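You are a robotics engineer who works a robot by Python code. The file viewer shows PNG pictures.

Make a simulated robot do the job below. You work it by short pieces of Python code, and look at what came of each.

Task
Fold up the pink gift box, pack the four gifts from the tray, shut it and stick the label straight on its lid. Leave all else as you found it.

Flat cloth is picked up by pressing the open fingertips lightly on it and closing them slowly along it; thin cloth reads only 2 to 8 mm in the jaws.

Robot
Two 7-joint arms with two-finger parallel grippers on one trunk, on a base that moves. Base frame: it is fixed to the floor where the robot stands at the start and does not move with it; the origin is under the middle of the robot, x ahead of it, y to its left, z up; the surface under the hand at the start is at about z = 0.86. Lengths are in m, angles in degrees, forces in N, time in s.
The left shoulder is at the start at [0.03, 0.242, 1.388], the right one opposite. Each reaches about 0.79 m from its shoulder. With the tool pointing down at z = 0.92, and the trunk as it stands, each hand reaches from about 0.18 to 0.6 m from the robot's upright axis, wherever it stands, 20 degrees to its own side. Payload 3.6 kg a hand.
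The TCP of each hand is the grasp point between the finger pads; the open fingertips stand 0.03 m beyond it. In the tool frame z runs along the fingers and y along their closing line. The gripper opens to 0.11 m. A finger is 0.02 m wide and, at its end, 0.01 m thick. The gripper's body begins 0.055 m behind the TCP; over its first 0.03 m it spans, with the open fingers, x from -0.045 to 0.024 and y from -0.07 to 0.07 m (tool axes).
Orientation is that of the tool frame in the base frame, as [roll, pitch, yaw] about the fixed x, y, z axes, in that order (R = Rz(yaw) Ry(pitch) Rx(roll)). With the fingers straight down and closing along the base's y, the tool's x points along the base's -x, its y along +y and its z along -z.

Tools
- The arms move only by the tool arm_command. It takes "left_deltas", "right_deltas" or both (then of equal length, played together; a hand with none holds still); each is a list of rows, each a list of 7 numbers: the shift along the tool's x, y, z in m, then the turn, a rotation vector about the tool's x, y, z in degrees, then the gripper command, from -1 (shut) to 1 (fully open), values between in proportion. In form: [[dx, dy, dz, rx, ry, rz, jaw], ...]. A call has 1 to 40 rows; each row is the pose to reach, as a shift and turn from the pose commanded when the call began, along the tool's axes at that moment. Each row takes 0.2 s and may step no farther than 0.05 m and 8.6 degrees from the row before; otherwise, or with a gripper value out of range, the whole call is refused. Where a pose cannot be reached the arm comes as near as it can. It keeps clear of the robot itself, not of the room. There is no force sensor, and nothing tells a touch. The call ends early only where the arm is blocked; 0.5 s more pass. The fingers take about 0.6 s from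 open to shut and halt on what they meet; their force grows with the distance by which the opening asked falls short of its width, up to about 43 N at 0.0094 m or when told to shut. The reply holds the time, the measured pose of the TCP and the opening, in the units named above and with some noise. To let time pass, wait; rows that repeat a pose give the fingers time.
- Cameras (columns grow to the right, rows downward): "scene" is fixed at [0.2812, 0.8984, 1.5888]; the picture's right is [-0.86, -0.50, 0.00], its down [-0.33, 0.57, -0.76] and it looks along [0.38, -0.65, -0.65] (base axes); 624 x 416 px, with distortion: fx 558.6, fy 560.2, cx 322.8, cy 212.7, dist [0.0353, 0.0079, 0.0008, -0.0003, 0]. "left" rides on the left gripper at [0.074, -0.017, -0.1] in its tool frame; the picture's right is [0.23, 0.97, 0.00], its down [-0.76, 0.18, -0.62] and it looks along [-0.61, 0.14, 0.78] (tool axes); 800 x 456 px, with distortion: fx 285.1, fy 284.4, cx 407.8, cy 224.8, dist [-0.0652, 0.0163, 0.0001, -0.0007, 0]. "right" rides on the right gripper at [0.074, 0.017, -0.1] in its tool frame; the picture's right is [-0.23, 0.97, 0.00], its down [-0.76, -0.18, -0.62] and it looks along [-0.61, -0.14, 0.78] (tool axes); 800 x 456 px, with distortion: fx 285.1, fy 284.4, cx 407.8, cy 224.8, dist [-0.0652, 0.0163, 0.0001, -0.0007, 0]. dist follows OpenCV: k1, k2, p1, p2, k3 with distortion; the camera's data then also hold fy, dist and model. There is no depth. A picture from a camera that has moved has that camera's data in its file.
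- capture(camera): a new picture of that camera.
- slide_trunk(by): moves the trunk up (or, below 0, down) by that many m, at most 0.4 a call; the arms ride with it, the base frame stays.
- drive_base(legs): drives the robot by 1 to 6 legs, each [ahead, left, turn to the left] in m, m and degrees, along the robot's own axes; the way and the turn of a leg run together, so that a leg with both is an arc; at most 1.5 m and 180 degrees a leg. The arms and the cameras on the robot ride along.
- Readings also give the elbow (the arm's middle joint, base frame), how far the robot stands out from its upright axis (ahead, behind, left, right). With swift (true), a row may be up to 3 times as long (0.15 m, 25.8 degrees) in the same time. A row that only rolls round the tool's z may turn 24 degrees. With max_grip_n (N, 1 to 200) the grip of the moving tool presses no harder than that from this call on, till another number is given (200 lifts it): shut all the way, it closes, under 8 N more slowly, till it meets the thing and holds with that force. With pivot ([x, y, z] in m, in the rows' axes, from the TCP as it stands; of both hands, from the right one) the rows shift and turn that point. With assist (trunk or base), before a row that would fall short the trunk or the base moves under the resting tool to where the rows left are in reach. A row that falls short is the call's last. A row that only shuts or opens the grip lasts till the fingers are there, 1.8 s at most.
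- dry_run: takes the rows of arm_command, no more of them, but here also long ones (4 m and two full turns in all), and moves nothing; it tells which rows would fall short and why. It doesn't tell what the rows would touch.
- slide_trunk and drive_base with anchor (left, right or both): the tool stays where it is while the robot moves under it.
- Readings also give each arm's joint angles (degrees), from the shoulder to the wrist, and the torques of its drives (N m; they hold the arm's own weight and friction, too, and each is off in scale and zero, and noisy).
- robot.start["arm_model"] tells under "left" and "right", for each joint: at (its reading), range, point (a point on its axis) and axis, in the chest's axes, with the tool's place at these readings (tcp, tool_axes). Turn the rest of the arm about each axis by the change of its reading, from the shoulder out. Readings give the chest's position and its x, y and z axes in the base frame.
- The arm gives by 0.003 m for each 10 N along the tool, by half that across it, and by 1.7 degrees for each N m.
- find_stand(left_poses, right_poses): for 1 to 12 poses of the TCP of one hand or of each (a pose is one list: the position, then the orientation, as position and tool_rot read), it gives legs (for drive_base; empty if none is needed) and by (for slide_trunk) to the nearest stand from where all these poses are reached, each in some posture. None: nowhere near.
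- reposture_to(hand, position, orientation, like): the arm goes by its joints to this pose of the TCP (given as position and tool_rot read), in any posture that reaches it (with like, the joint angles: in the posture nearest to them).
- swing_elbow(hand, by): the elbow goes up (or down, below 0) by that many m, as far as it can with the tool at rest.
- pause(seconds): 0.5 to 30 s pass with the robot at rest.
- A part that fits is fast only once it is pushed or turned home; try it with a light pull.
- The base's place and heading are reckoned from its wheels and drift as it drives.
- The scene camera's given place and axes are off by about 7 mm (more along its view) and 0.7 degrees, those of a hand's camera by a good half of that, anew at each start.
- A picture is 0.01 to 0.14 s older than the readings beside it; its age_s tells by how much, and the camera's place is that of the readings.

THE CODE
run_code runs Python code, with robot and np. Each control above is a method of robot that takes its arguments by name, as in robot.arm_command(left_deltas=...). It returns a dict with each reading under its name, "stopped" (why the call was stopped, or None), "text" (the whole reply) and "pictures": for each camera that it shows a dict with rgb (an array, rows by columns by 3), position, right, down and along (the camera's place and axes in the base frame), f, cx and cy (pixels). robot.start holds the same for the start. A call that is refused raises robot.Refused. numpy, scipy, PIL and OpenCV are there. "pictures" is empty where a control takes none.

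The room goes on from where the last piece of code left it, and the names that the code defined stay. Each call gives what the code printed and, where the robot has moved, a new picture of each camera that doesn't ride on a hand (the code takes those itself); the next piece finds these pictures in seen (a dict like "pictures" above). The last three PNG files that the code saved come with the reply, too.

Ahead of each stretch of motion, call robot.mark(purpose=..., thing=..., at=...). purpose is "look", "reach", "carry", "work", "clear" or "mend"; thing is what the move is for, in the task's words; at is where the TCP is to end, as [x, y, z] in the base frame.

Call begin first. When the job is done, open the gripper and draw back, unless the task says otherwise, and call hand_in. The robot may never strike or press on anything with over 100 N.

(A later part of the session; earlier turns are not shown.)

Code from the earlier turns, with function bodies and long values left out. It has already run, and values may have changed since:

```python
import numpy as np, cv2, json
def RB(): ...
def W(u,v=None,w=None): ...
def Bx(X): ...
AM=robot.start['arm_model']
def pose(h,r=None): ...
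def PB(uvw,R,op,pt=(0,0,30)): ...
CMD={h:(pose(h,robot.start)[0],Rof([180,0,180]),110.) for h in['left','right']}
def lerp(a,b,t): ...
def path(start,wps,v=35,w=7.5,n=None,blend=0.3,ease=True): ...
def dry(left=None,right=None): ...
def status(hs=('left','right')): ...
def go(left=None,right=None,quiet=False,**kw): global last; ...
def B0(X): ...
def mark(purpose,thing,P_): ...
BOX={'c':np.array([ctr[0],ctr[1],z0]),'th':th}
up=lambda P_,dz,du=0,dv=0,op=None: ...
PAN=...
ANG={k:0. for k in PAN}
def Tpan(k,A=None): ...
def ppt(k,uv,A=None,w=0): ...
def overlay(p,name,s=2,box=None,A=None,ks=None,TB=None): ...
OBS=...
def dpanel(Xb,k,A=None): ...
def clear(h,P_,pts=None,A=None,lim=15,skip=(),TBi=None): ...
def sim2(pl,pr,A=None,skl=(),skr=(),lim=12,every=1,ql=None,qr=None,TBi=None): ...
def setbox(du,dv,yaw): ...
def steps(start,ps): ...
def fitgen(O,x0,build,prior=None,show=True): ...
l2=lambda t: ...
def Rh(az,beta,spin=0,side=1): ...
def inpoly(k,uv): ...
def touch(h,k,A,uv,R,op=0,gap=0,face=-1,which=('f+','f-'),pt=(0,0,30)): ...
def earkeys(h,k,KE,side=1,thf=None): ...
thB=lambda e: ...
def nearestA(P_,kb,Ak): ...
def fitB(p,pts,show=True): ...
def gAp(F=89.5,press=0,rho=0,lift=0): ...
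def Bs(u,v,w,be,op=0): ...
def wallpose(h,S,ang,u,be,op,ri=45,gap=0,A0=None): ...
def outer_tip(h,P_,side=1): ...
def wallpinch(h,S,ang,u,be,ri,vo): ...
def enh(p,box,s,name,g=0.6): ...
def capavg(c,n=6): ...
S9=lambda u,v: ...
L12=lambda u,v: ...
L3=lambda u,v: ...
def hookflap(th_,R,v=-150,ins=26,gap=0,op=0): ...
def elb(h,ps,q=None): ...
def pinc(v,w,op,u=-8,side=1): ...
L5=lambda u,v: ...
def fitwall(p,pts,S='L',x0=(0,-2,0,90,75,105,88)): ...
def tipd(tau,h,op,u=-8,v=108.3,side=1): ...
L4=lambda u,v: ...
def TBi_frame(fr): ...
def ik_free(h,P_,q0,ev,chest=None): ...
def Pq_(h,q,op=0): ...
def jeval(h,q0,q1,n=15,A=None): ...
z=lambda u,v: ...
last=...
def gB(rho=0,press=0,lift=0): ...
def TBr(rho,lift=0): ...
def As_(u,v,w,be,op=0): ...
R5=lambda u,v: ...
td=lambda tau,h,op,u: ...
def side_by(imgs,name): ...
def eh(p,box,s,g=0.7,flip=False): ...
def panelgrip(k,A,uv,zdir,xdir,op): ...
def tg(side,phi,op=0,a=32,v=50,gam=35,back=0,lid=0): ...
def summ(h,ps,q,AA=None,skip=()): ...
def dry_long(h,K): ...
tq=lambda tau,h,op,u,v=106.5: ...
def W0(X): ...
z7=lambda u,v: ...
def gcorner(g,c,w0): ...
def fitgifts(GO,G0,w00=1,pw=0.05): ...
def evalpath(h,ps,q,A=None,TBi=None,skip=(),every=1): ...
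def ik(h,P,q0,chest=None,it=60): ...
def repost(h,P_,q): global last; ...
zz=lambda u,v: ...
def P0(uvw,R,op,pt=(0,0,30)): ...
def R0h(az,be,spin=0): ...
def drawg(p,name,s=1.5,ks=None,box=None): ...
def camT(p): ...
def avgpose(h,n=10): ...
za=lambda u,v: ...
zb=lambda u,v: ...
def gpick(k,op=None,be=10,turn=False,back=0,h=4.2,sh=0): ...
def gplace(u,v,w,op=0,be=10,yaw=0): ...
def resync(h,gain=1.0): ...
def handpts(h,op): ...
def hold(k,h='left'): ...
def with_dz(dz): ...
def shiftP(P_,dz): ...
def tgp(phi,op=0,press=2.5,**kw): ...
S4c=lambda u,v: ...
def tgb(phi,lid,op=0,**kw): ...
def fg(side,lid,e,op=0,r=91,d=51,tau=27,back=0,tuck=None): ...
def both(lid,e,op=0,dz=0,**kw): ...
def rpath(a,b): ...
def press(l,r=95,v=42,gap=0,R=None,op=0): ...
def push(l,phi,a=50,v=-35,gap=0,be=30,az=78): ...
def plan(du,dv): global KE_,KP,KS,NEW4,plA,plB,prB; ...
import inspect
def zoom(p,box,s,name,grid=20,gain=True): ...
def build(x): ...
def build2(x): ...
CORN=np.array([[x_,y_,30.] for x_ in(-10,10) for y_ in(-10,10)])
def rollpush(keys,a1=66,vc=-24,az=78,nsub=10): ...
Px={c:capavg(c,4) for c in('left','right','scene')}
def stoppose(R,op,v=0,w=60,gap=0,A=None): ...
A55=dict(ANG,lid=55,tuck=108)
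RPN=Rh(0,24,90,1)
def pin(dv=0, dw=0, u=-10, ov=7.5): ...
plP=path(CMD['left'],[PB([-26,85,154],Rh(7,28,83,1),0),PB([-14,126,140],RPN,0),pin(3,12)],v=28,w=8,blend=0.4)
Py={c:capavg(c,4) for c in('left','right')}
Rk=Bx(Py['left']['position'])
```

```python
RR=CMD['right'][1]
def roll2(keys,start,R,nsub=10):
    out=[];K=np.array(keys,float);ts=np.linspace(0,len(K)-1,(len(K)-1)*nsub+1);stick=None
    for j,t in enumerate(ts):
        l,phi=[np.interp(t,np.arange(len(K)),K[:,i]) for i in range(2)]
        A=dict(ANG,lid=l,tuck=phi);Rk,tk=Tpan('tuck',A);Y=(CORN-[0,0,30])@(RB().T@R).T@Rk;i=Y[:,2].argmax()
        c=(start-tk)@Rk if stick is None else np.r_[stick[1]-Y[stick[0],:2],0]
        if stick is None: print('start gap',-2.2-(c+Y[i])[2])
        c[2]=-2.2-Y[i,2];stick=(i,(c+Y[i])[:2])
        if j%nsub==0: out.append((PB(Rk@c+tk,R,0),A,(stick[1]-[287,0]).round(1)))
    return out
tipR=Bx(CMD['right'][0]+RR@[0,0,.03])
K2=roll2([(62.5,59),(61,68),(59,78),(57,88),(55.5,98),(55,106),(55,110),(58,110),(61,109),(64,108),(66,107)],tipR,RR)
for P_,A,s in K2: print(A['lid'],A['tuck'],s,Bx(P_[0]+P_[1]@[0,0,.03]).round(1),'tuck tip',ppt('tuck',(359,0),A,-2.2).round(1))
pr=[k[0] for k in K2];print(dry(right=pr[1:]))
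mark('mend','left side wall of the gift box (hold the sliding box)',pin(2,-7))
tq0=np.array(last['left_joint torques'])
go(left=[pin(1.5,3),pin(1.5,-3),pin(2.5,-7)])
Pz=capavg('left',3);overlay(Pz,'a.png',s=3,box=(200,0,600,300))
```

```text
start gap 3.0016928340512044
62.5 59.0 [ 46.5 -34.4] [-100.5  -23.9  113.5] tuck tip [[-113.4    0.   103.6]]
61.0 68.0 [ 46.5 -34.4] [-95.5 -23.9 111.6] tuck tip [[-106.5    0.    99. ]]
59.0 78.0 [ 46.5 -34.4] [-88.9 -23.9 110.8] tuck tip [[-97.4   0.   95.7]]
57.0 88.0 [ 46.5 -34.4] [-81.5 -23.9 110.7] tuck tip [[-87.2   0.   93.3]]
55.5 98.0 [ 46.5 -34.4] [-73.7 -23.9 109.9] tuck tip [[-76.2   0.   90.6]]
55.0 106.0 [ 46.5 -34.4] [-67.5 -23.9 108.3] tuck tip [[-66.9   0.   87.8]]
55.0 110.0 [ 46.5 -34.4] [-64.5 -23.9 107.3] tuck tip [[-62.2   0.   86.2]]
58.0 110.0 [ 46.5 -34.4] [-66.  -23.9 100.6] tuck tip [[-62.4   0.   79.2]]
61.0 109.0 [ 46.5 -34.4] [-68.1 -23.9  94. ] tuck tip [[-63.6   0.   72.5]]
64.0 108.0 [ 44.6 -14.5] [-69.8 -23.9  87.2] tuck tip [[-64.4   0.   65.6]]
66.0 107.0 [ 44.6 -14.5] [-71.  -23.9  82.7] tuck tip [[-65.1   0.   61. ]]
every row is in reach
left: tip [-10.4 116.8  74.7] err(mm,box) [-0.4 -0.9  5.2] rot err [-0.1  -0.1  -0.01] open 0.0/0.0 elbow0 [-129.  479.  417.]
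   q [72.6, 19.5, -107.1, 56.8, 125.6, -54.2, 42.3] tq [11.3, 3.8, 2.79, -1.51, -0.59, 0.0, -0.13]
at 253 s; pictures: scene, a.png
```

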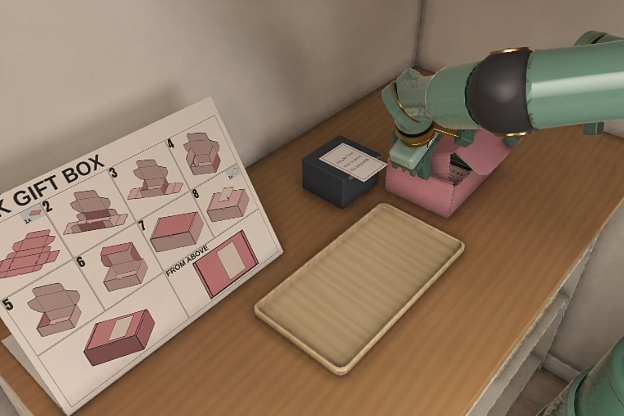

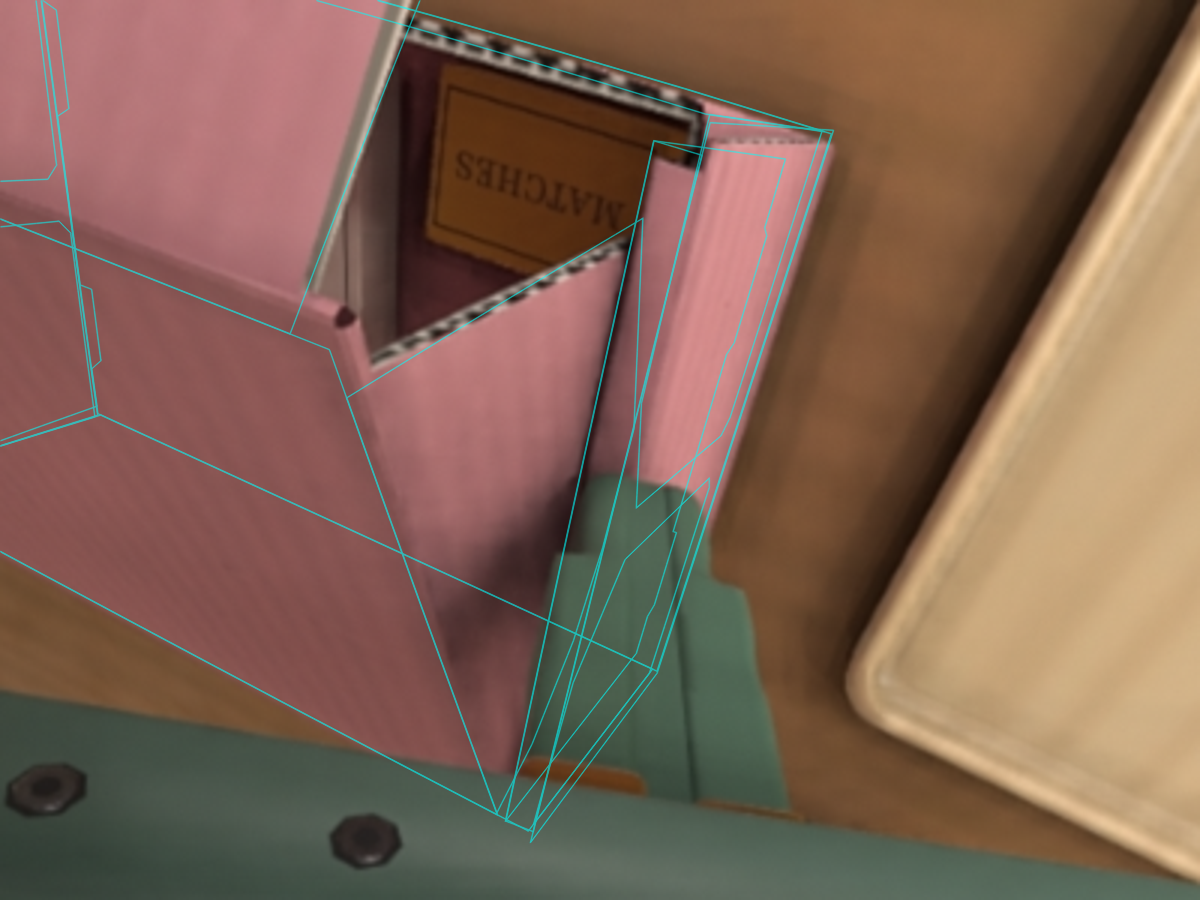

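```python
pr=[up(k[0],2.0) for k in K2]
mark('work','tuck flap of the gift box lid',pr[6])
go(left=[pin(3,-9.5)]*3,right=pr[1:4])
ANG.update(lid=57,tuck=88)
Pa={c:capavg(c,4) for c in('left','right','scene')}
overlay(Pa['left'],'a.png',s=3,box=(100,0,600,300));overlay(Pa['right'],'b.png',s=2.6,box=(200,0,750,330))
overlay(Pa['scene'],'c.png',s=5,box=(360,90,580,250))
```

```text
left: tip [ -7.9 117.6  75.9] err(mm,box) [ 1.8 -0.5  8.8] rot err [-0.5  -0.6   0.08] open 0.0/0.0 elbow0 [-128.  479.  419.]
   q [72.4, 19.6, -106.9, 56.7, 125.3, -53.6, 42.0] tq [7.78, 2.68, 1.2, -0.36, -0.61, -0.64, -0.13]
right: tip [-84.3 -25.  113.6] err(mm,box) [-2.7 -1.1  1. ] rot err [-0.09  0.04 -0.13] open 0.0/0.0 elbow0 [-319.  -69.  226.]
   q [14.1, -0.5, -30.8, 101.3, 29.3, -104.0, 64.1] tq [9.32, -4.37, 0.98, 5.3, -0.05, 0.73, -0.1]
at 254 s; pictures: scene, a.png, b.png, c.png
```

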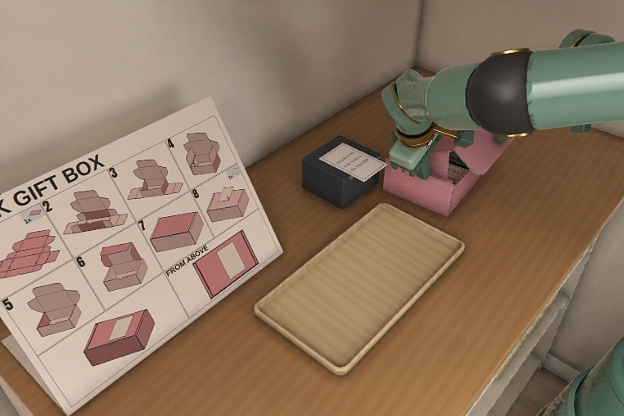

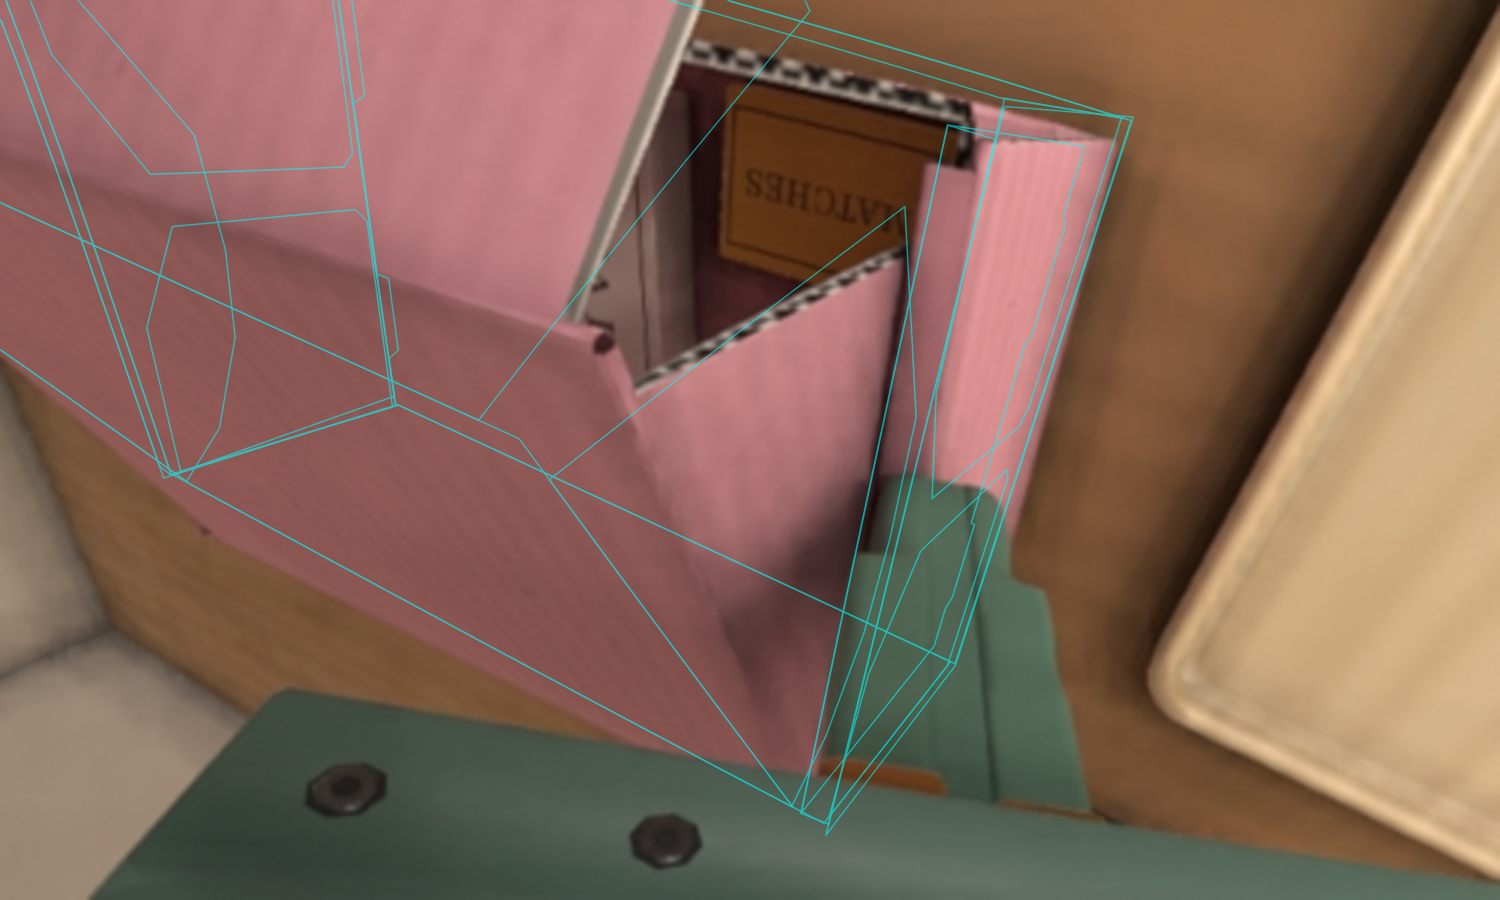

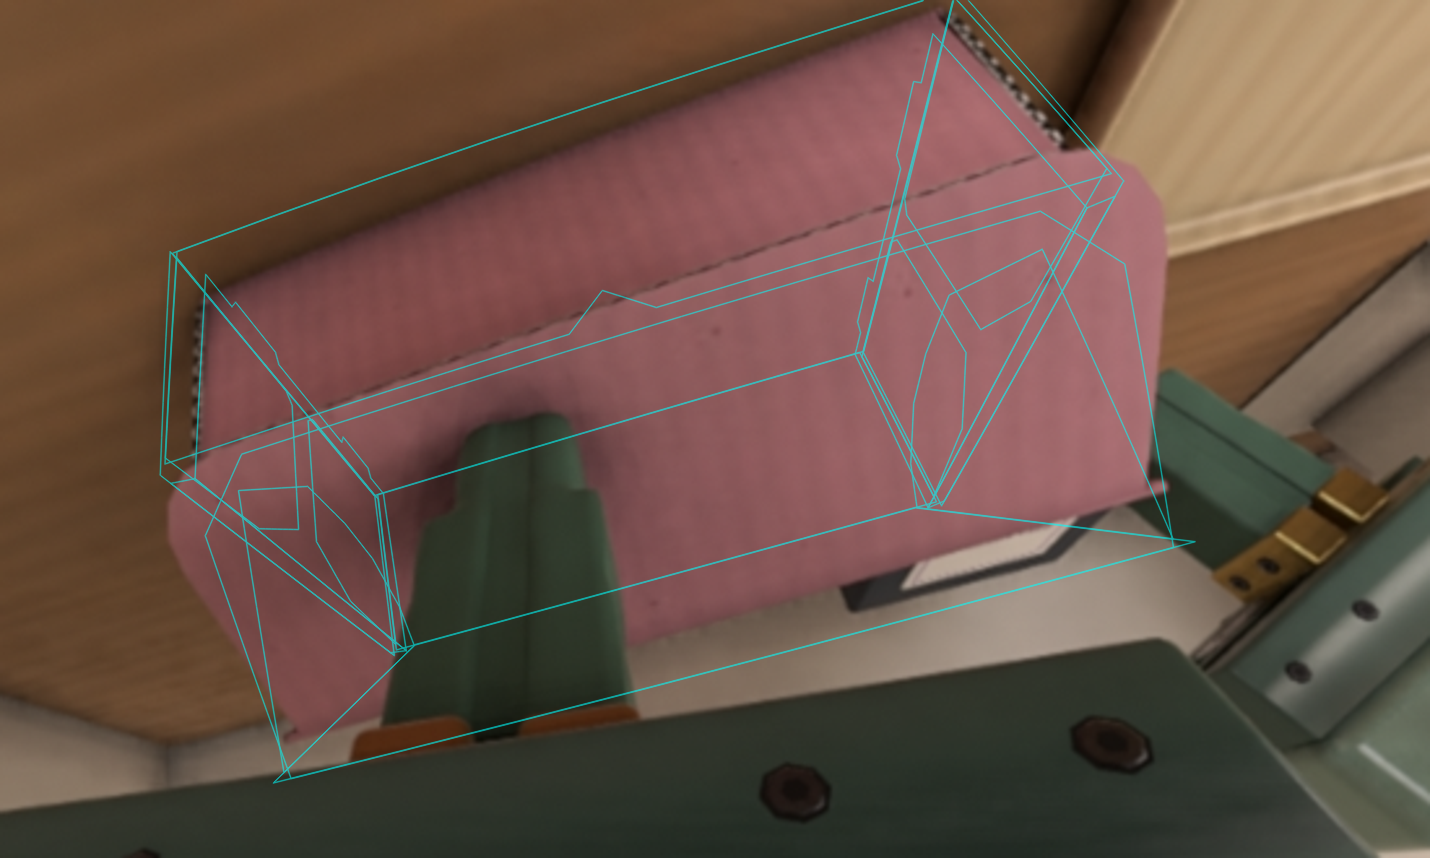

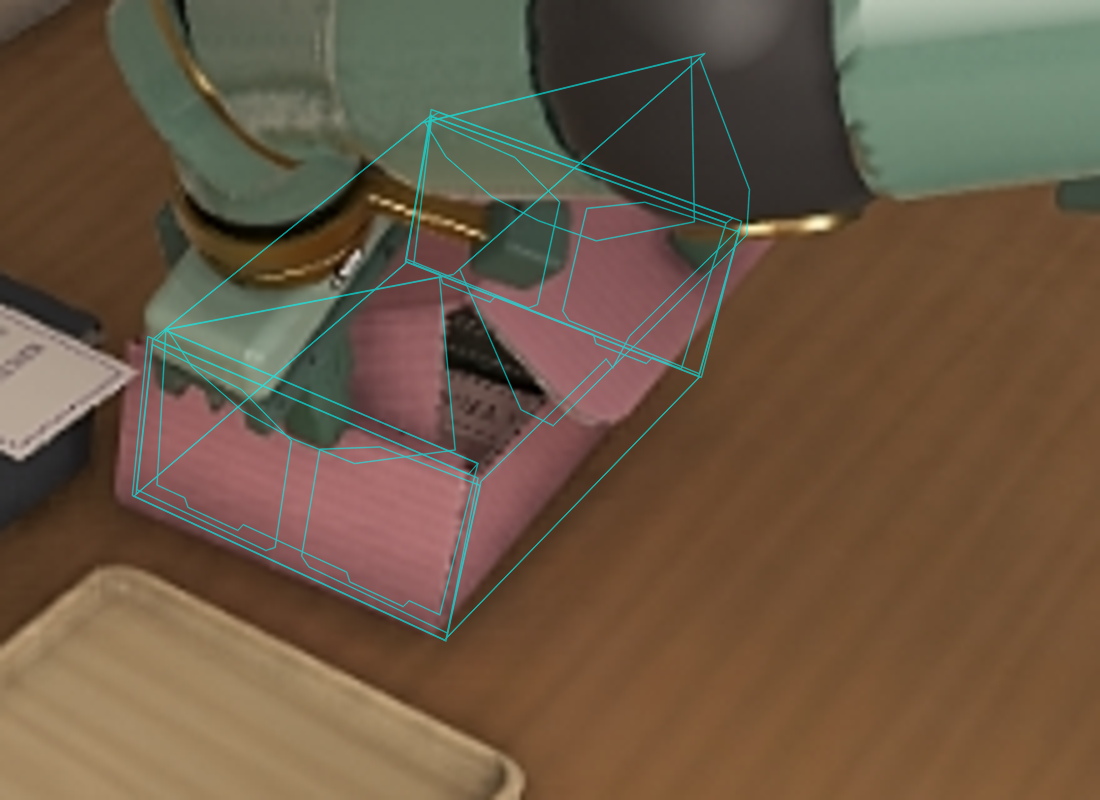

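```python
r_,l_=Pa['right'],Pa['left']
fr=lambda x,y:(x/2.6+200-0.3,y/2.6-0.3);fl=lambda x,y:(x/3+100-0.33,y/3-0.33)
O=[(r_,'base',(-73,-113,-1),fr(198,302)),(r_,'base',(-73,113,-1),fr(945,10)),(r_,'lid',(287,-102.5,-1),fr(288,736)),(r_,'lid',(287,102.5,-1),fr(1166,485)),
   (r_,'tuck',(359,-79,-2),fr(228,446)),(r_,'tuck',(359,79,-2),fr(1058,152)),
   (l_,'lid',(287,102.5,-1),fl(603,343)),(l_,'lid',(150,-102.5,-1),fl(205,531)),(l_,'F',(-149,111),fl(968,110)),(l_,'oL',(-73,112.5,-1),fl(1112,141))]
x=fitgen(O,[10,0,4,63,70],build)
A_,T_=build(x)
overlay(Pa['left'],'a.png',s=1.6,A=A_,TB=T_);overlay(Pa['right'],'b.png',s=1.6,A=A_,TB=T_)
print('tuck tip',ppt('tuck',(359,0),A_,-2.2).round(1),'crease',ppt('tuck',(287,0),A_,-2.2).round(1))
print('back-left corner B0',B0(W(T_(np.array([[73,114,77.]]))[0])).round(0))
P_=stoppose(Rh(25,25,65,1),0,v=5)
print(dry_long(left=[P_]) if False else '')
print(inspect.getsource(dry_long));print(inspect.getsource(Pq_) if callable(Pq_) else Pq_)
print(last['text'])
```

```text
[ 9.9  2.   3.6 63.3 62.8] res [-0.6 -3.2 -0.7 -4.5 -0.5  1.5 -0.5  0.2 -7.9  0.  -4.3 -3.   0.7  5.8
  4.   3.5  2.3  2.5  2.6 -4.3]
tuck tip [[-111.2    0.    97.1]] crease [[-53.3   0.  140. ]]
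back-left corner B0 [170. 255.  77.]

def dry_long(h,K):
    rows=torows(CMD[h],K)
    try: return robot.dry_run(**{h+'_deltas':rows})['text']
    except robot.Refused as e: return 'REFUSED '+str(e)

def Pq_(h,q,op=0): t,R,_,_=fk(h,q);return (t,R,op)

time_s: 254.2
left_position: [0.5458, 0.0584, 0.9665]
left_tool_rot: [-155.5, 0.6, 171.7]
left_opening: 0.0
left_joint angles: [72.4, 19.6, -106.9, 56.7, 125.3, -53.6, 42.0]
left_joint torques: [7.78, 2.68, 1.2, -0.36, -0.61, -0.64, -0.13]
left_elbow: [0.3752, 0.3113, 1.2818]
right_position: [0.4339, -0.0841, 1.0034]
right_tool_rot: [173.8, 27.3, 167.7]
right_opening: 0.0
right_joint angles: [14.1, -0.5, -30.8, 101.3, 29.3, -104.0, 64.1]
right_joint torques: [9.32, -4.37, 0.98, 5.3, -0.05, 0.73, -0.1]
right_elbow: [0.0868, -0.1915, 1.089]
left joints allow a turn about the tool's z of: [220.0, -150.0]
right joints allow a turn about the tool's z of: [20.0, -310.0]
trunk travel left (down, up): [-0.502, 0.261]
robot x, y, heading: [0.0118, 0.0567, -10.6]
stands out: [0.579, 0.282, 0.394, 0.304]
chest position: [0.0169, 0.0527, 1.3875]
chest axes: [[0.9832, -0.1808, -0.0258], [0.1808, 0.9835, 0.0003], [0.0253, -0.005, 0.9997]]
at 254 s; pictures: a.png, b.png
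```

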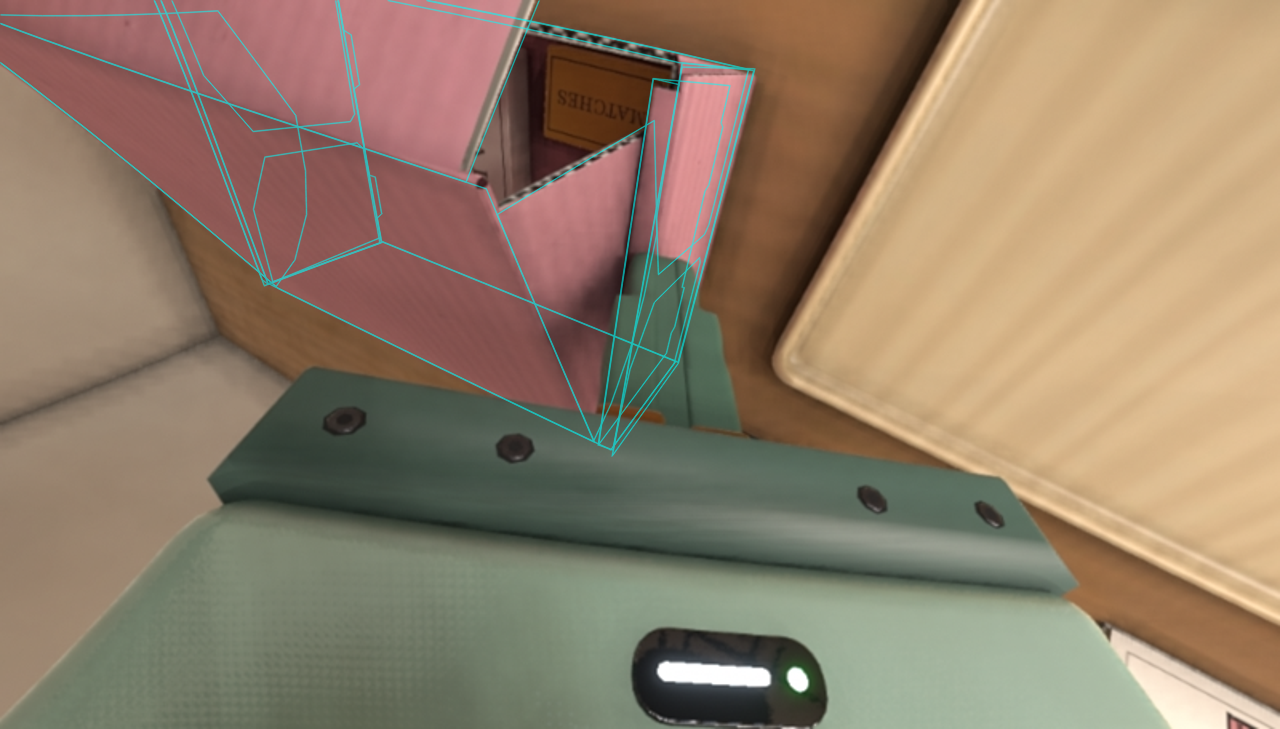

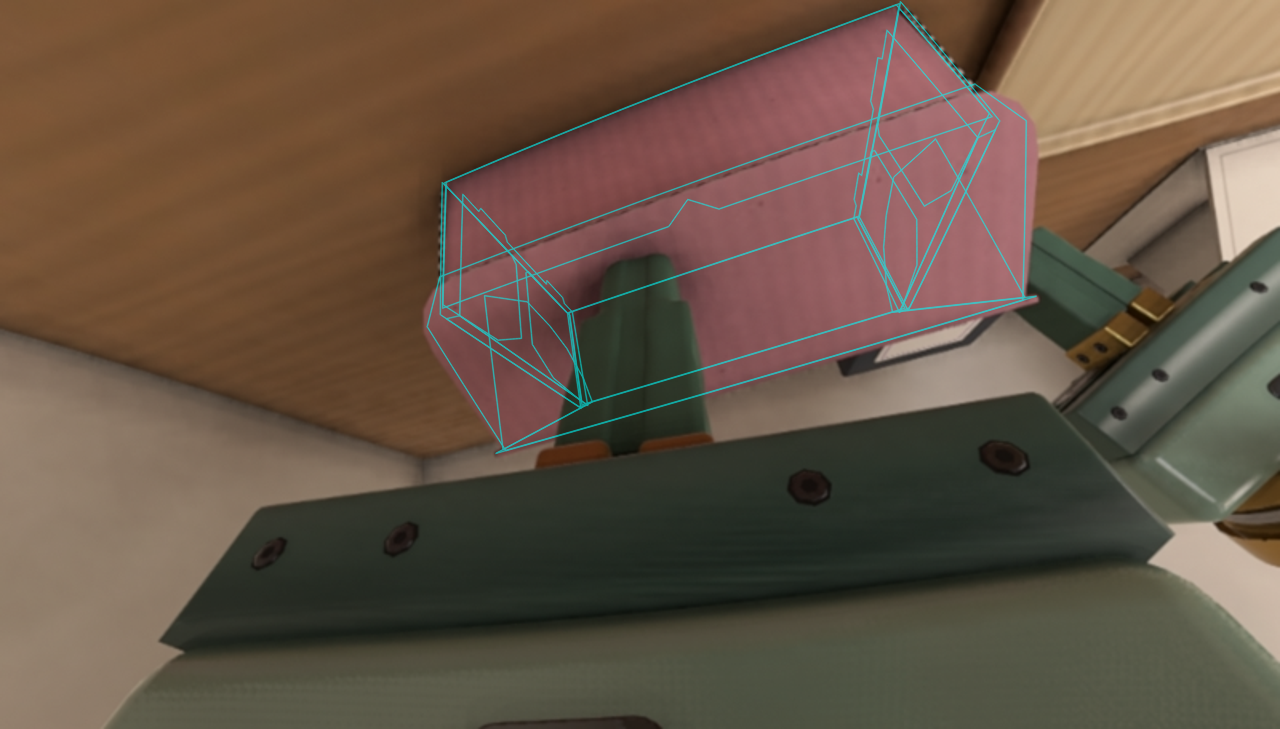

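```python
setbox(9.9,2,3.6);ANG.update(lid=63.3,tuck=62.8);NEW6=dict(BOX)
status()
def roll3(keys,R,a2=55,vc=55,nsub=10):
    "rolling push, built backwards from the end where the far edge sits at a2 on the tuck"
    out=[];K=np.array(keys,float);ts=np.linspace(len(K)-1,0,(len(K)-1)*nsub+1);stick=None
    G=np.array([[x_,y_,0.] for x_ in np.linspace(-9,9,19) for y_ in(-9,9)])
    for j,t in enumerate(ts):
        l,phi=[np.interp(t,np.arange(len(K)),K[:,i]) for i in range(2)]
        A=dict(ANG,lid=l,tuck=phi);Rk,tk=Tpan('tuck',A);Y=G@(RB().T@R).T@Rk
        if stick is None: i=Y[:,2].argmax();c=np.array([287+a2-Y[i,0],vc,0])
        else: c=np.r_[stick[1]-Y[stick[0],:2],0]
        ok=c[0]+Y[:,0]<=359.01;i=np.where(ok,Y[:,2],-99).argmax()
        c[2]=-2.2-Y[i,2];stick=(i,(c+Y[i])[:2])
        if j%nsub==0: out.append((PB(Rk@c+tk,R,0),A,(stick[1]-[287,0]).round(1)))
    return out[::-1]
keys=[(48,31),(48.5,42),(49,53),(49.5,64),(50,75),(50.5,86),(51,96),(52,104),(53,110),(57,110),(60,109),(63,108)]
for az,be,vc in((55,34,55),(50,36,62),(60,32,50)):
    R3=Rh(az,be,90-az,-1);K3=roll3(keys,R3,vc=vc);print(az,be,vc)
    if az==55:
        for P_,A,s in K3: print(A['lid'],A['tuck'],s,Bx(P_[0]+P_[1]@[0,0,.03]).round(1),'tuck tip',ppt('tuck',(359,0),A,-2.2).round(1))
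    sim2(None,[k[0] for k in K3],A=[k[1] for k in K3],lim=6,every=4,skl=[(a,b) for a in('f+','f-') for b in PAN])
```

```text
BOX in B0 [108.8 134.1   0. ] 5.8
left: tip [-10.5 116.4  75.9] err(mm,box) [ 1.7 -0.6  8.8] rot err [-0.54 -0.57  0.08] open 0.0/0.0 elbow0 [-128.  479.  419.]
   q [72.4, 19.6, -106.9, 56.7, 125.3, -53.6, 42.0] tq [7.78, 2.68, 1.2, -0.36, -0.61, -0.64, -0.13]
right: tip [-95.7 -21.  113.6] err(mm,box) [-2.8 -0.9  1. ] rot err [-0.09  0.05 -0.13] open 0.0/0.0 elbow0 [-319.  -69.  226.]
   q [14.1, -0.5, -30.8, 101.3, 29.3, -104.0, 64.1] tq [9.32, -4.37, 0.98, 5.3, -0.05, 0.73, -0.1]
55 34 55
48.0 31.0 [71.9 47.1] [-95.6  55.  190.4] tuck tip [[-102.1    0.   183.9]]
48.5 42.0 [71.9 47.1] [-98.1  55.  175.2] tuck tip [[-104.5    0.   168.6]]
49.0 53.0 [71.9 47.1] [-97.6  55.  159.9] tuck tip [[-104.     0.   153.4]]
49.5 64.0 [71.9 47.1] [-94.3  55.  145.2] tuck tip [[-100.7    0.   138.6]]
50.0 75.0 [55.  45.8] [-89.5  55.  133.6] tuck tip [[-94.7   0.  124.9]]
50.5 86.0 [55.  45.8] [-83.3  55.  124.1] tuck tip [[-86.2   0.  112.9]]
51.0 96.0 [55.  45.8] [-76.4  55.  116.7] tuck tip [[-76.8   0.  103.6]]
52.0 104.0 [55.  45.8] [-70.4  55.  110.4] tuck tip [[-68.5   0.   96.1]]
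53.0 110.0 [55.  45.8] [-65.6  55.  105.9] tuck tip [[-61.8   0.   90.9]]
57.0 110.0 [55.  45.8] [-67.4  55.   96.9] tuck tip [[-62.4   0.   81.6]]
60.0 109.0 [55.  45.8] [-69.2  55.   90.3] tuck tip [[-63.6   0.   74.8]]
63.0 108.0 [55.  45.8] [-70.7  55.   83.5] tuck tip [[-64.5   0.   68. ]]
 0 |L [-13 117  67] e0 dq3 m38j5 el474 {'body:lid': 0, 'body:tuck': 0, 'body:dL': 2} |R [-96  55 190] e0 dq13 m15j2 el-26 {'f+:tuck': 3, 'f-:tuck': 1} hh60
 1 |L [-13 117  67] e0 dq0 m38j5 el474 {'body:lid': 1, 'body:tuck': 0, 'body:dL': 2} |R [-98  55 175] e0 dq4 m17j2 el-34 {'f+:tuck': 3, 'f-:tuck': 1} hh59
 2 |L [-13 117  67] e0 dq0 m38j5 el474 {'body:lid': 2, 'body:tuck': 2, 'body:dL': 3} |R [-98  55 160] e0 dq4 m18j2 el-40 {'f+:tuck': 3, 'f-:tuck': 1} hh58
 3 |L [-13 117  67] e0 dq0 m38j5 el474 {'body:lid': 3, 'body:tuck': 3, 'body:dL': 4} |R [-94  55 145] e0 dq4 m19j2 el-45 {'f+:tuck': 3, 'f-:tuck': 0} hh58
 4 |L [-13 117  67] e0 dq0 m38j5 el474 {'body:lid': 4, 'body:tuck': 4, 'body:dL': 5} |R [-90  55 134] e0 dq3 m19j2 el-48 {'f+:tuck': 3, 'f-:tuck': 0} hh57
 5 |L [-13 117  67] e0 dq0 m38j5 el474 {'body:lid': 4, 'body:tuck': 4} |R [-83  55 124] e0 dq3 m20j2 el-49 {'f+:tuck': 2, 'f-:tuck': 0} hh51
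 6 |L [-13 117  67] e0 dq0 m38j5 el474 {'body:lid': 4, 'body:tuck': 5} |R [-76  55 117] e0 dq3 m20j2 el-50 {'f+:tuck': 2, 'f-:tuck': 0} hh46
 7 |L [-13 117  67] e0 dq0 m38j5 el474 {'body:lid': 4} |R [-70  55 110] e0 dq2 m20j2 el-50 {'f+:tuck': 1, 'f-:tuck': 0} hh43
 8 |L [-13 117  67] e0 dq0 m38j5 el474 {'body:lid': 6} |R [-66  55 106] e0 dq2 m20j2 el-50 {'f+:tuck': 1, 'f-:tuck': 0} hh40
 9 |L [-13 117  67] e0 dq0 m38j5 el474 {} |R [-67  55  97] e0 dq2 m20j2 el-52 {'f+:tuck': 1, 'f-:tuck': 0} hh38
10 |L [-13 117  67] e0 dq0 m38j5 el474 {} |R [-69  55  90] e0 dq1 m20j2 el-53 {'f+:tuck': 1, 'f-:tuck': 0} hh38
11 |L [-13 117  67] e0 dq0 m38j5 el474 {} |R [-71  55  84] e0 dq2 m21j2 el-54 {'f+:F': 4, 'f+:tuck': 1, 'f-:F': 1, 'f-:tuck': 0} hh39
50 36 62
 0 |L [-13 117  67] e0 dq3 m38j5 el474 {'body:lid': 0, 'body:tuck': 0, 'body:dL': 2} |R [-96  62 191] e0 dq16 m16j2 el-30 {'f+:tuck': 4, 'f-:tuck': 1} hh57
 1 |L [-13 117  67] e0 dq0 m38j5 el474 {'body:lid': 1, 'body:tuck': 0, 'body:dL': 2} |R [-98  62 176] e0 dq4 m17j2 el-36 {'f+:tuck': 4, 'f-:tuck': 1} hh56
 2 |L [-13 117  67] e0 dq0 m38j5 el474 {'body:lid': 2, 'body:tuck': 2, 'body:dL': 3} |R [-98  62 160] e0 dq4 m18j2 el-42 {'f+:tuck': 4, 'f-:tuck': 1} hh55
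 3 |L [-13 117  67] e0 dq0 m38j5 el474 {'body:lid': 3, 'body:tuck': 3, 'body:dL': 4} |R [-94  62 146] e0 dq4 m19j2 el-46 {'f+:tuck': 4, 'f-:tuck': 0} hh55
 4 |L [-13 117  67] e0 dq0 m38j5 el474 {'body:lid': 4, 'body:tuck': 4, 'body:dL': 5} |R [-90  62 134] e0 dq3 m19j2 el-48 {'f+:tuck': 3, 'f-:tuck': 0} hh56
 5 |L [-13 117  67] e0 dq0 m38j5 el474 {'body:lid': 4, 'body:tuck': 4} |R [-83  62 125] e0 dq3 m20j2 el-49 {'f+:tuck': 3, 'f-:tuck': 0} hh52
 6 |L [-13 117  67] e0 dq0 m38j5 el474 {'body:lid': 4, 'body:tuck': 5} |R [-77  62 117] e0 dq3 m20j2 el-50 {'f+:tuck': 2, 'f-:tuck': 0} hh47
 7 |L [-13 117  67] e0 dq0 m38j5 el474 {'body:lid': 4} |R [-71  62 111] e0 dq2 m20j2 el-50 {'f+:tuck': 2, 'f-:tuck': 0} hh43
 8 |L [-13 117  67] e0 dq0 m38j5 el474 {'body:lid': 6} |R [-66  62 107] e0 dq2 m20j2 el-50 {'f+:tuck': 1, 'f-:tuck': 0} hh40
 9 |L [-13 117  67] e0 dq0 m38j5 el474 {} |R [-68  62  98] e0 dq2 m20j2 el-51 {'f+:tuck': 1, 'f-:tuck': 0} hh39
10 |L [-13 117  67] e0 dq0 m38j5 el474 {} |R [-69  62  91] e0 dq1 m20j2 el-52 {'f+:tuck': 1, 'f-:tuck': 0} hh39
11 |L [-13 117  67] e0 dq0 m38j5 el474 {} |R [-71  62  84] e0 dq2 m20j2 el-53 {'f+:F': 5, 'f+:tuck': 1, 'f-:F': 1, 'f-:tuck': 0} hh39
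60 32 50
 0 |L [-13 117  67] e0 dq3 m38j5 el474 {'body:lid': 0, 'body:tuck': 0, 'body:dL': 2} |R [-96  50 190] e0 dq11 m14j2 el-21 {'f+:tuck': 3, 'f-:tuck': 1} hh62
 1 |L [-13 117  67] e0 dq0 m38j5 el474 {'body:lid': 1, 'body:tuck': 0, 'body:dL': 2} |R [-98  50 175] e0 dq4 m16j2 el-29 {'f+:tuck': 3, 'f-:tuck': 1} hh60
 2 |L [-13 117  67] e0 dq0 m38j5 el474 {'body:lid': 2, 'body:tuck': 2, 'body:dL': 3} |R [-97  50 159] e0 dq4 m17j2 el-36 {'f+:tuck': 3, 'f-:tuck': 1} hh60
 3 |L [-13 117  67] e0 dq0 m38j5 el474 {'body:lid': 3, 'body:tuck': 3, 'body:dL': 4} |R [-94  50 145] e0 dq4 m18j2 el-42 {'f+:tuck': 3, 'f-:tuck': 0} hh60
 4 |L [-13 117  67] e0 dq0 m38j5 el474 {'body:lid': 4, 'body:tuck': 4, 'body:dL': 5} |R [-89  50 133] e0 dq3 m19j2 el-45 {'f+:tuck': 2, 'f-:tuck': 0} hh54
 5 |L [-13 117  67] e0 dq0 m38j5 el474 {'body:lid': 4, 'body:tuck': 4} |R [-83  50 124] e0 dq3 m19j2 el-47 {'f+:tuck': 2, 'f-:tuck': 0} hh49
 6 |L [-13 117  67] e0 dq0 m38j5 el474 {'body:lid': 4, 'body:tuck': 5} |R [-76  50 116] e0 dq3 m19j2 el-48 {'f+:tuck': 1, 'f-:tuck': 0} hh44
 7 |L [-13 117  67] e0 dq0 m38j5 el474 {'body:lid': 4} |R [-70  50 110] e0 dq2 m20j2 el-48 {'f+:tuck': 1, 'f-:tuck': 0} hh41
 8 |L [-13 117  67] e0 dq0 m38j5 el474 {'body:lid': 6} |R [-66  50 105] e0 dq2 m20j2 el-48 {'f+:tuck': 1, 'f-:tuck': 0} hh37
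 9 |L [-13 117  67] e0 dq0 m38j5 el474 {} |R [-67  50  96] e0 dq2 m20j2 el-50 {'f+:tuck': 1, 'f-:tuck': 0} hh36
10 |L [-13 117  67] e0 dq0 m38j5 el474 {} |R [-69  50  90] e0 dq1 m20j2 el-52 {'f+:tuck': 0, 'f-:tuck': 0} hh36
11 |L [-13 117  67] e0 dq0 m38j5 el474 {} |R [-71  50  83] e0 dq2 m21j2 el-53 {'f+:F': 4, 'f+:tuck': 0, 'f-:F': 1, 'f-:tuck': 0} hh37
at 254 s; pictures: none, as the robot has not moved
```

```python
R3=Rh(55,34,35,-1)
mid=lambda t:lerp((np.zeros(3),RR,0),(np.zeros(3),R3,0),t)[1]
prC=path(CMD['right'],[PB([-99,-16,140],mid(0.15),0),PB([-99,0,182],mid(0.45),0),PB([-98,35,206],mid(0.8),0),PB([-97,68,207],R3,0)],v=26,w=7,blend=0.4)
print(steps(CMD['right'],prC).round(1).tolist());print(dry(right=prC))
mark('mend','tuck flap of the gift box lid',prC[-1])
go(right=prC)
ANG.update(lid=48,tuck=31)
Pb={c:capavg(c,4) for c in('left','right','scene')}
overlay(Pb['left'],'a.png',s=1.6);overlay(Pb['right'],'b.png',s=1.6)
overlay(Pb['scene'],'c.png',s=4,box=(360,70,624,270))
```

```text
[[13.0, 1.1], [23.6, 2.3], [23.7, 2.6], [23.4, 3.1], [23.6, 3.3], [23.5, 2.6], [9.5, 1.0]]
every row is in reach
right: tip [-98.1  68.7 207.7] err(mm,box) [-1.2  0.8  0.6] rot err [-0.15 -0.22  0.  ] open 0.0/0.0 elbow0 [-295.  -28.  238.]
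   q [19.0, -7.6, -31.5, 108.1, 44.3, -113.6, 67.2] tq [8.27, -4.69, 0.79, 5.65, 0.1, 0.4, -0.08]
at 256 s; pictures: scene, a.png, b.png, c.png
```

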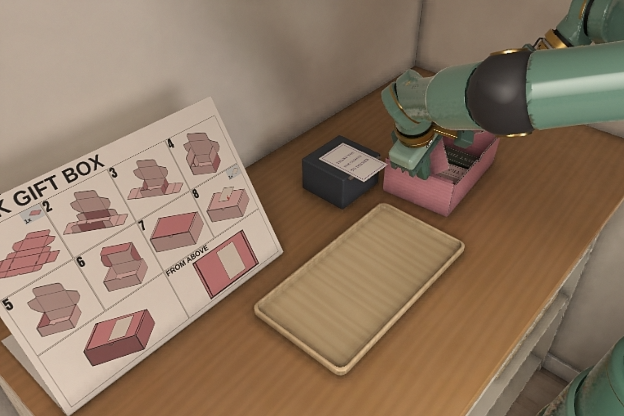

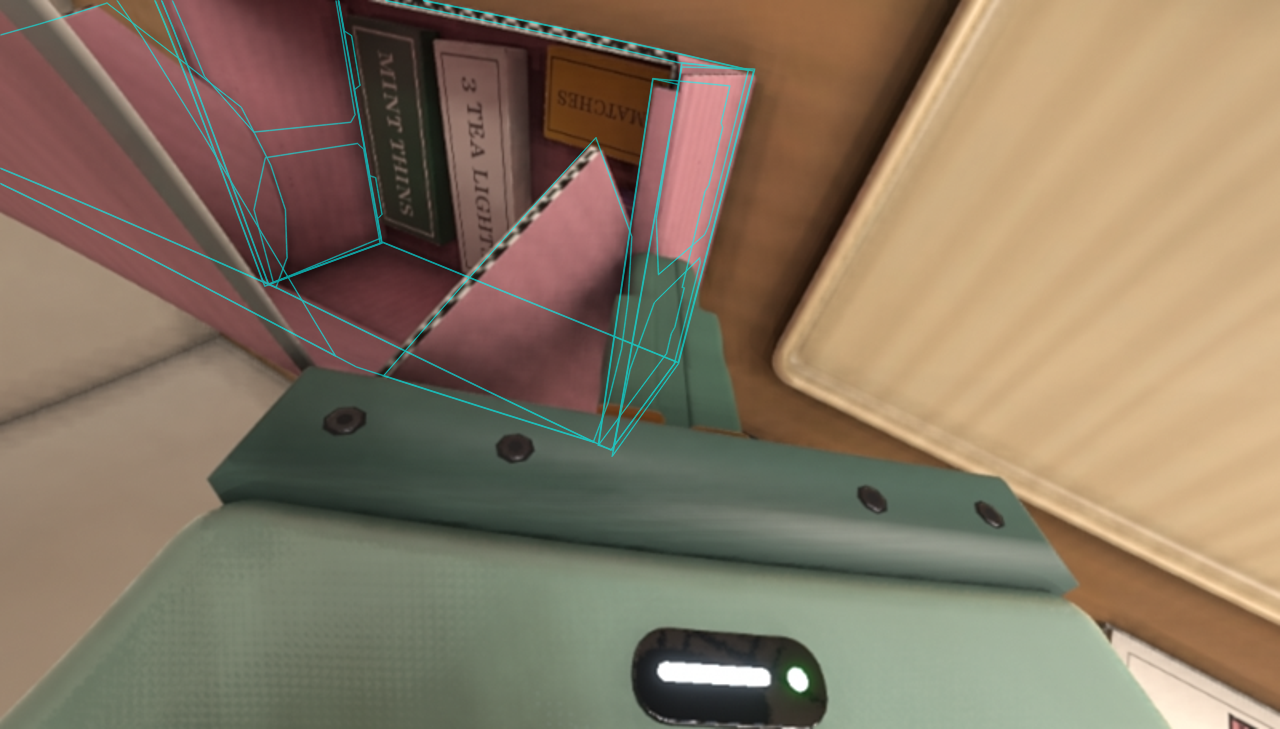

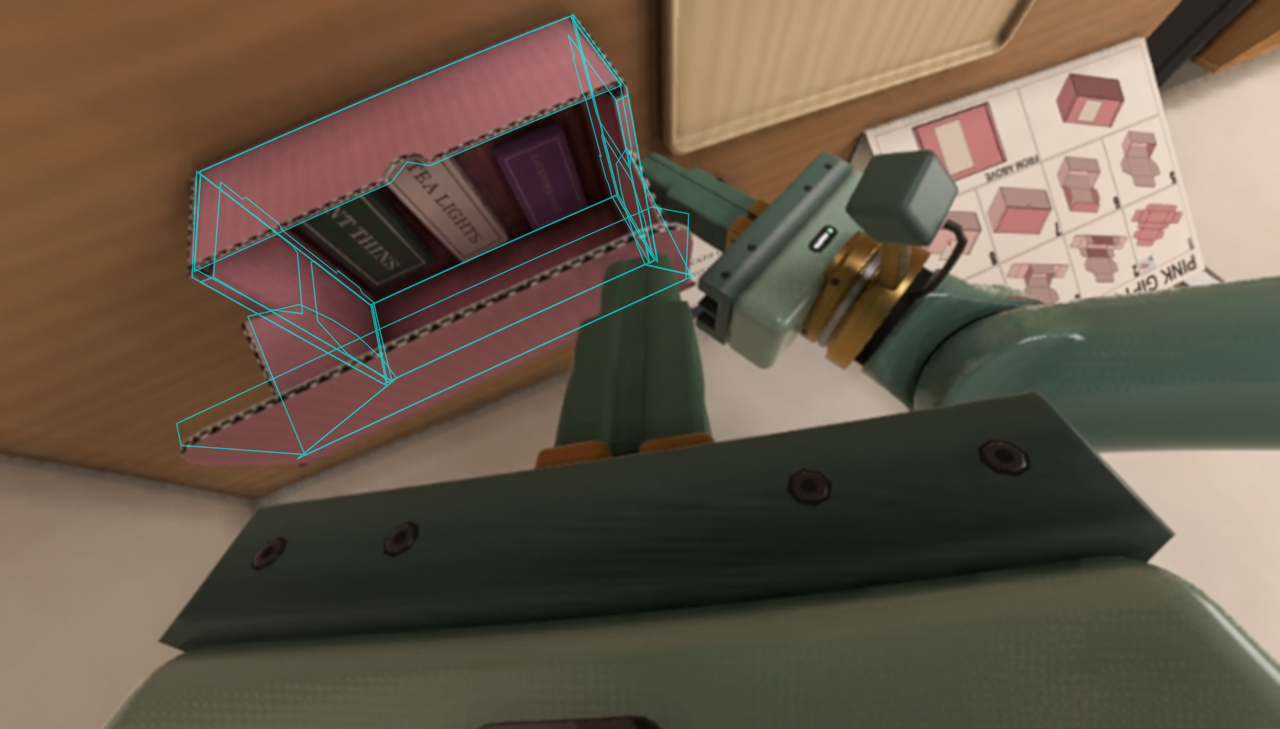

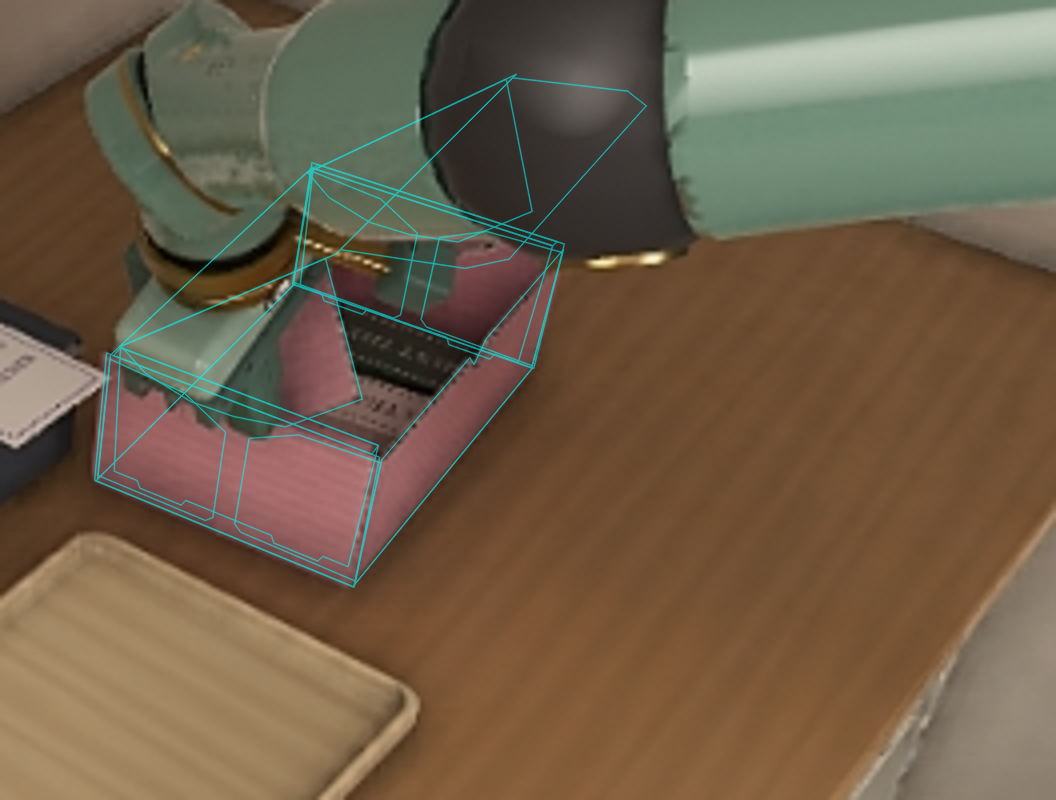

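```python
keys=[(47,28),(47.5,40),(48,52),(48.5,64),(49,75),(49.5,85),(50,95),(51,103),(52.5,110),(56,110),(59.5,109),(62.5,108)]
K3=roll3(keys,R3,a2=54,vc=68);pr=[k[0] for k in K3]
print(steps(CMD['right'],pr).round(1).tolist());print(dry(right=pr))
mark('work','tuck flap of the gift box lid',pr[8])
PL=up(CMD['left'],-3,dv=0.5)
go(left=[PL]*6,right=pr[:6])
ANG.update(lid=49.5,tuck=85)
Pc={c:capavg(c,4) for c in('left','right')}
overlay(Pc['left'],'a.png',s=1.6);overlay(Pc['right'],'b.png',s=1.6)
```

```text
[[10.7, 0.0], [16.7, 0.0], [16.6, 0.0], [16.4, 0.0], [12.7, 0.0], [10.2, 0.0], [10.0, 0.0], [8.5, 0.0], [7.9, 0.0], [8.0, 0.0], [8.0, 0.0], [6.9, 0.0]]
every row is in reach
left: tip [-10.4 116.6  75.7] err(mm,box) [ 1.8 -0.9 11.6] rot err [-0.74 -0.66  0.18] open 0.0/0.0 elbow0 [-127.  477.  417.]
   q [71.9, 19.5, -106.4, 56.0, 125.6, -53.7, 41.1] tq [5.06, 3.65, 0.17, -2.32, -1.19, -0.66, -0.11]
right: tip [-85.4  68.  127.5] err(mm,box) [-3.   0.  -0.6] rot err [-0.07 -0.23  0.15] open 0.0/0.0 elbow0 [-298.  -56.  234.]
   q [18.1, -2.4, -34.8, 96.2, 37.4, -91.8, 58.7] tq [9.8, -3.77, 1.91, 5.82, -0.56, 0.26, -0.03]
at 258 s; pictures: scene, a.png, b.png
```

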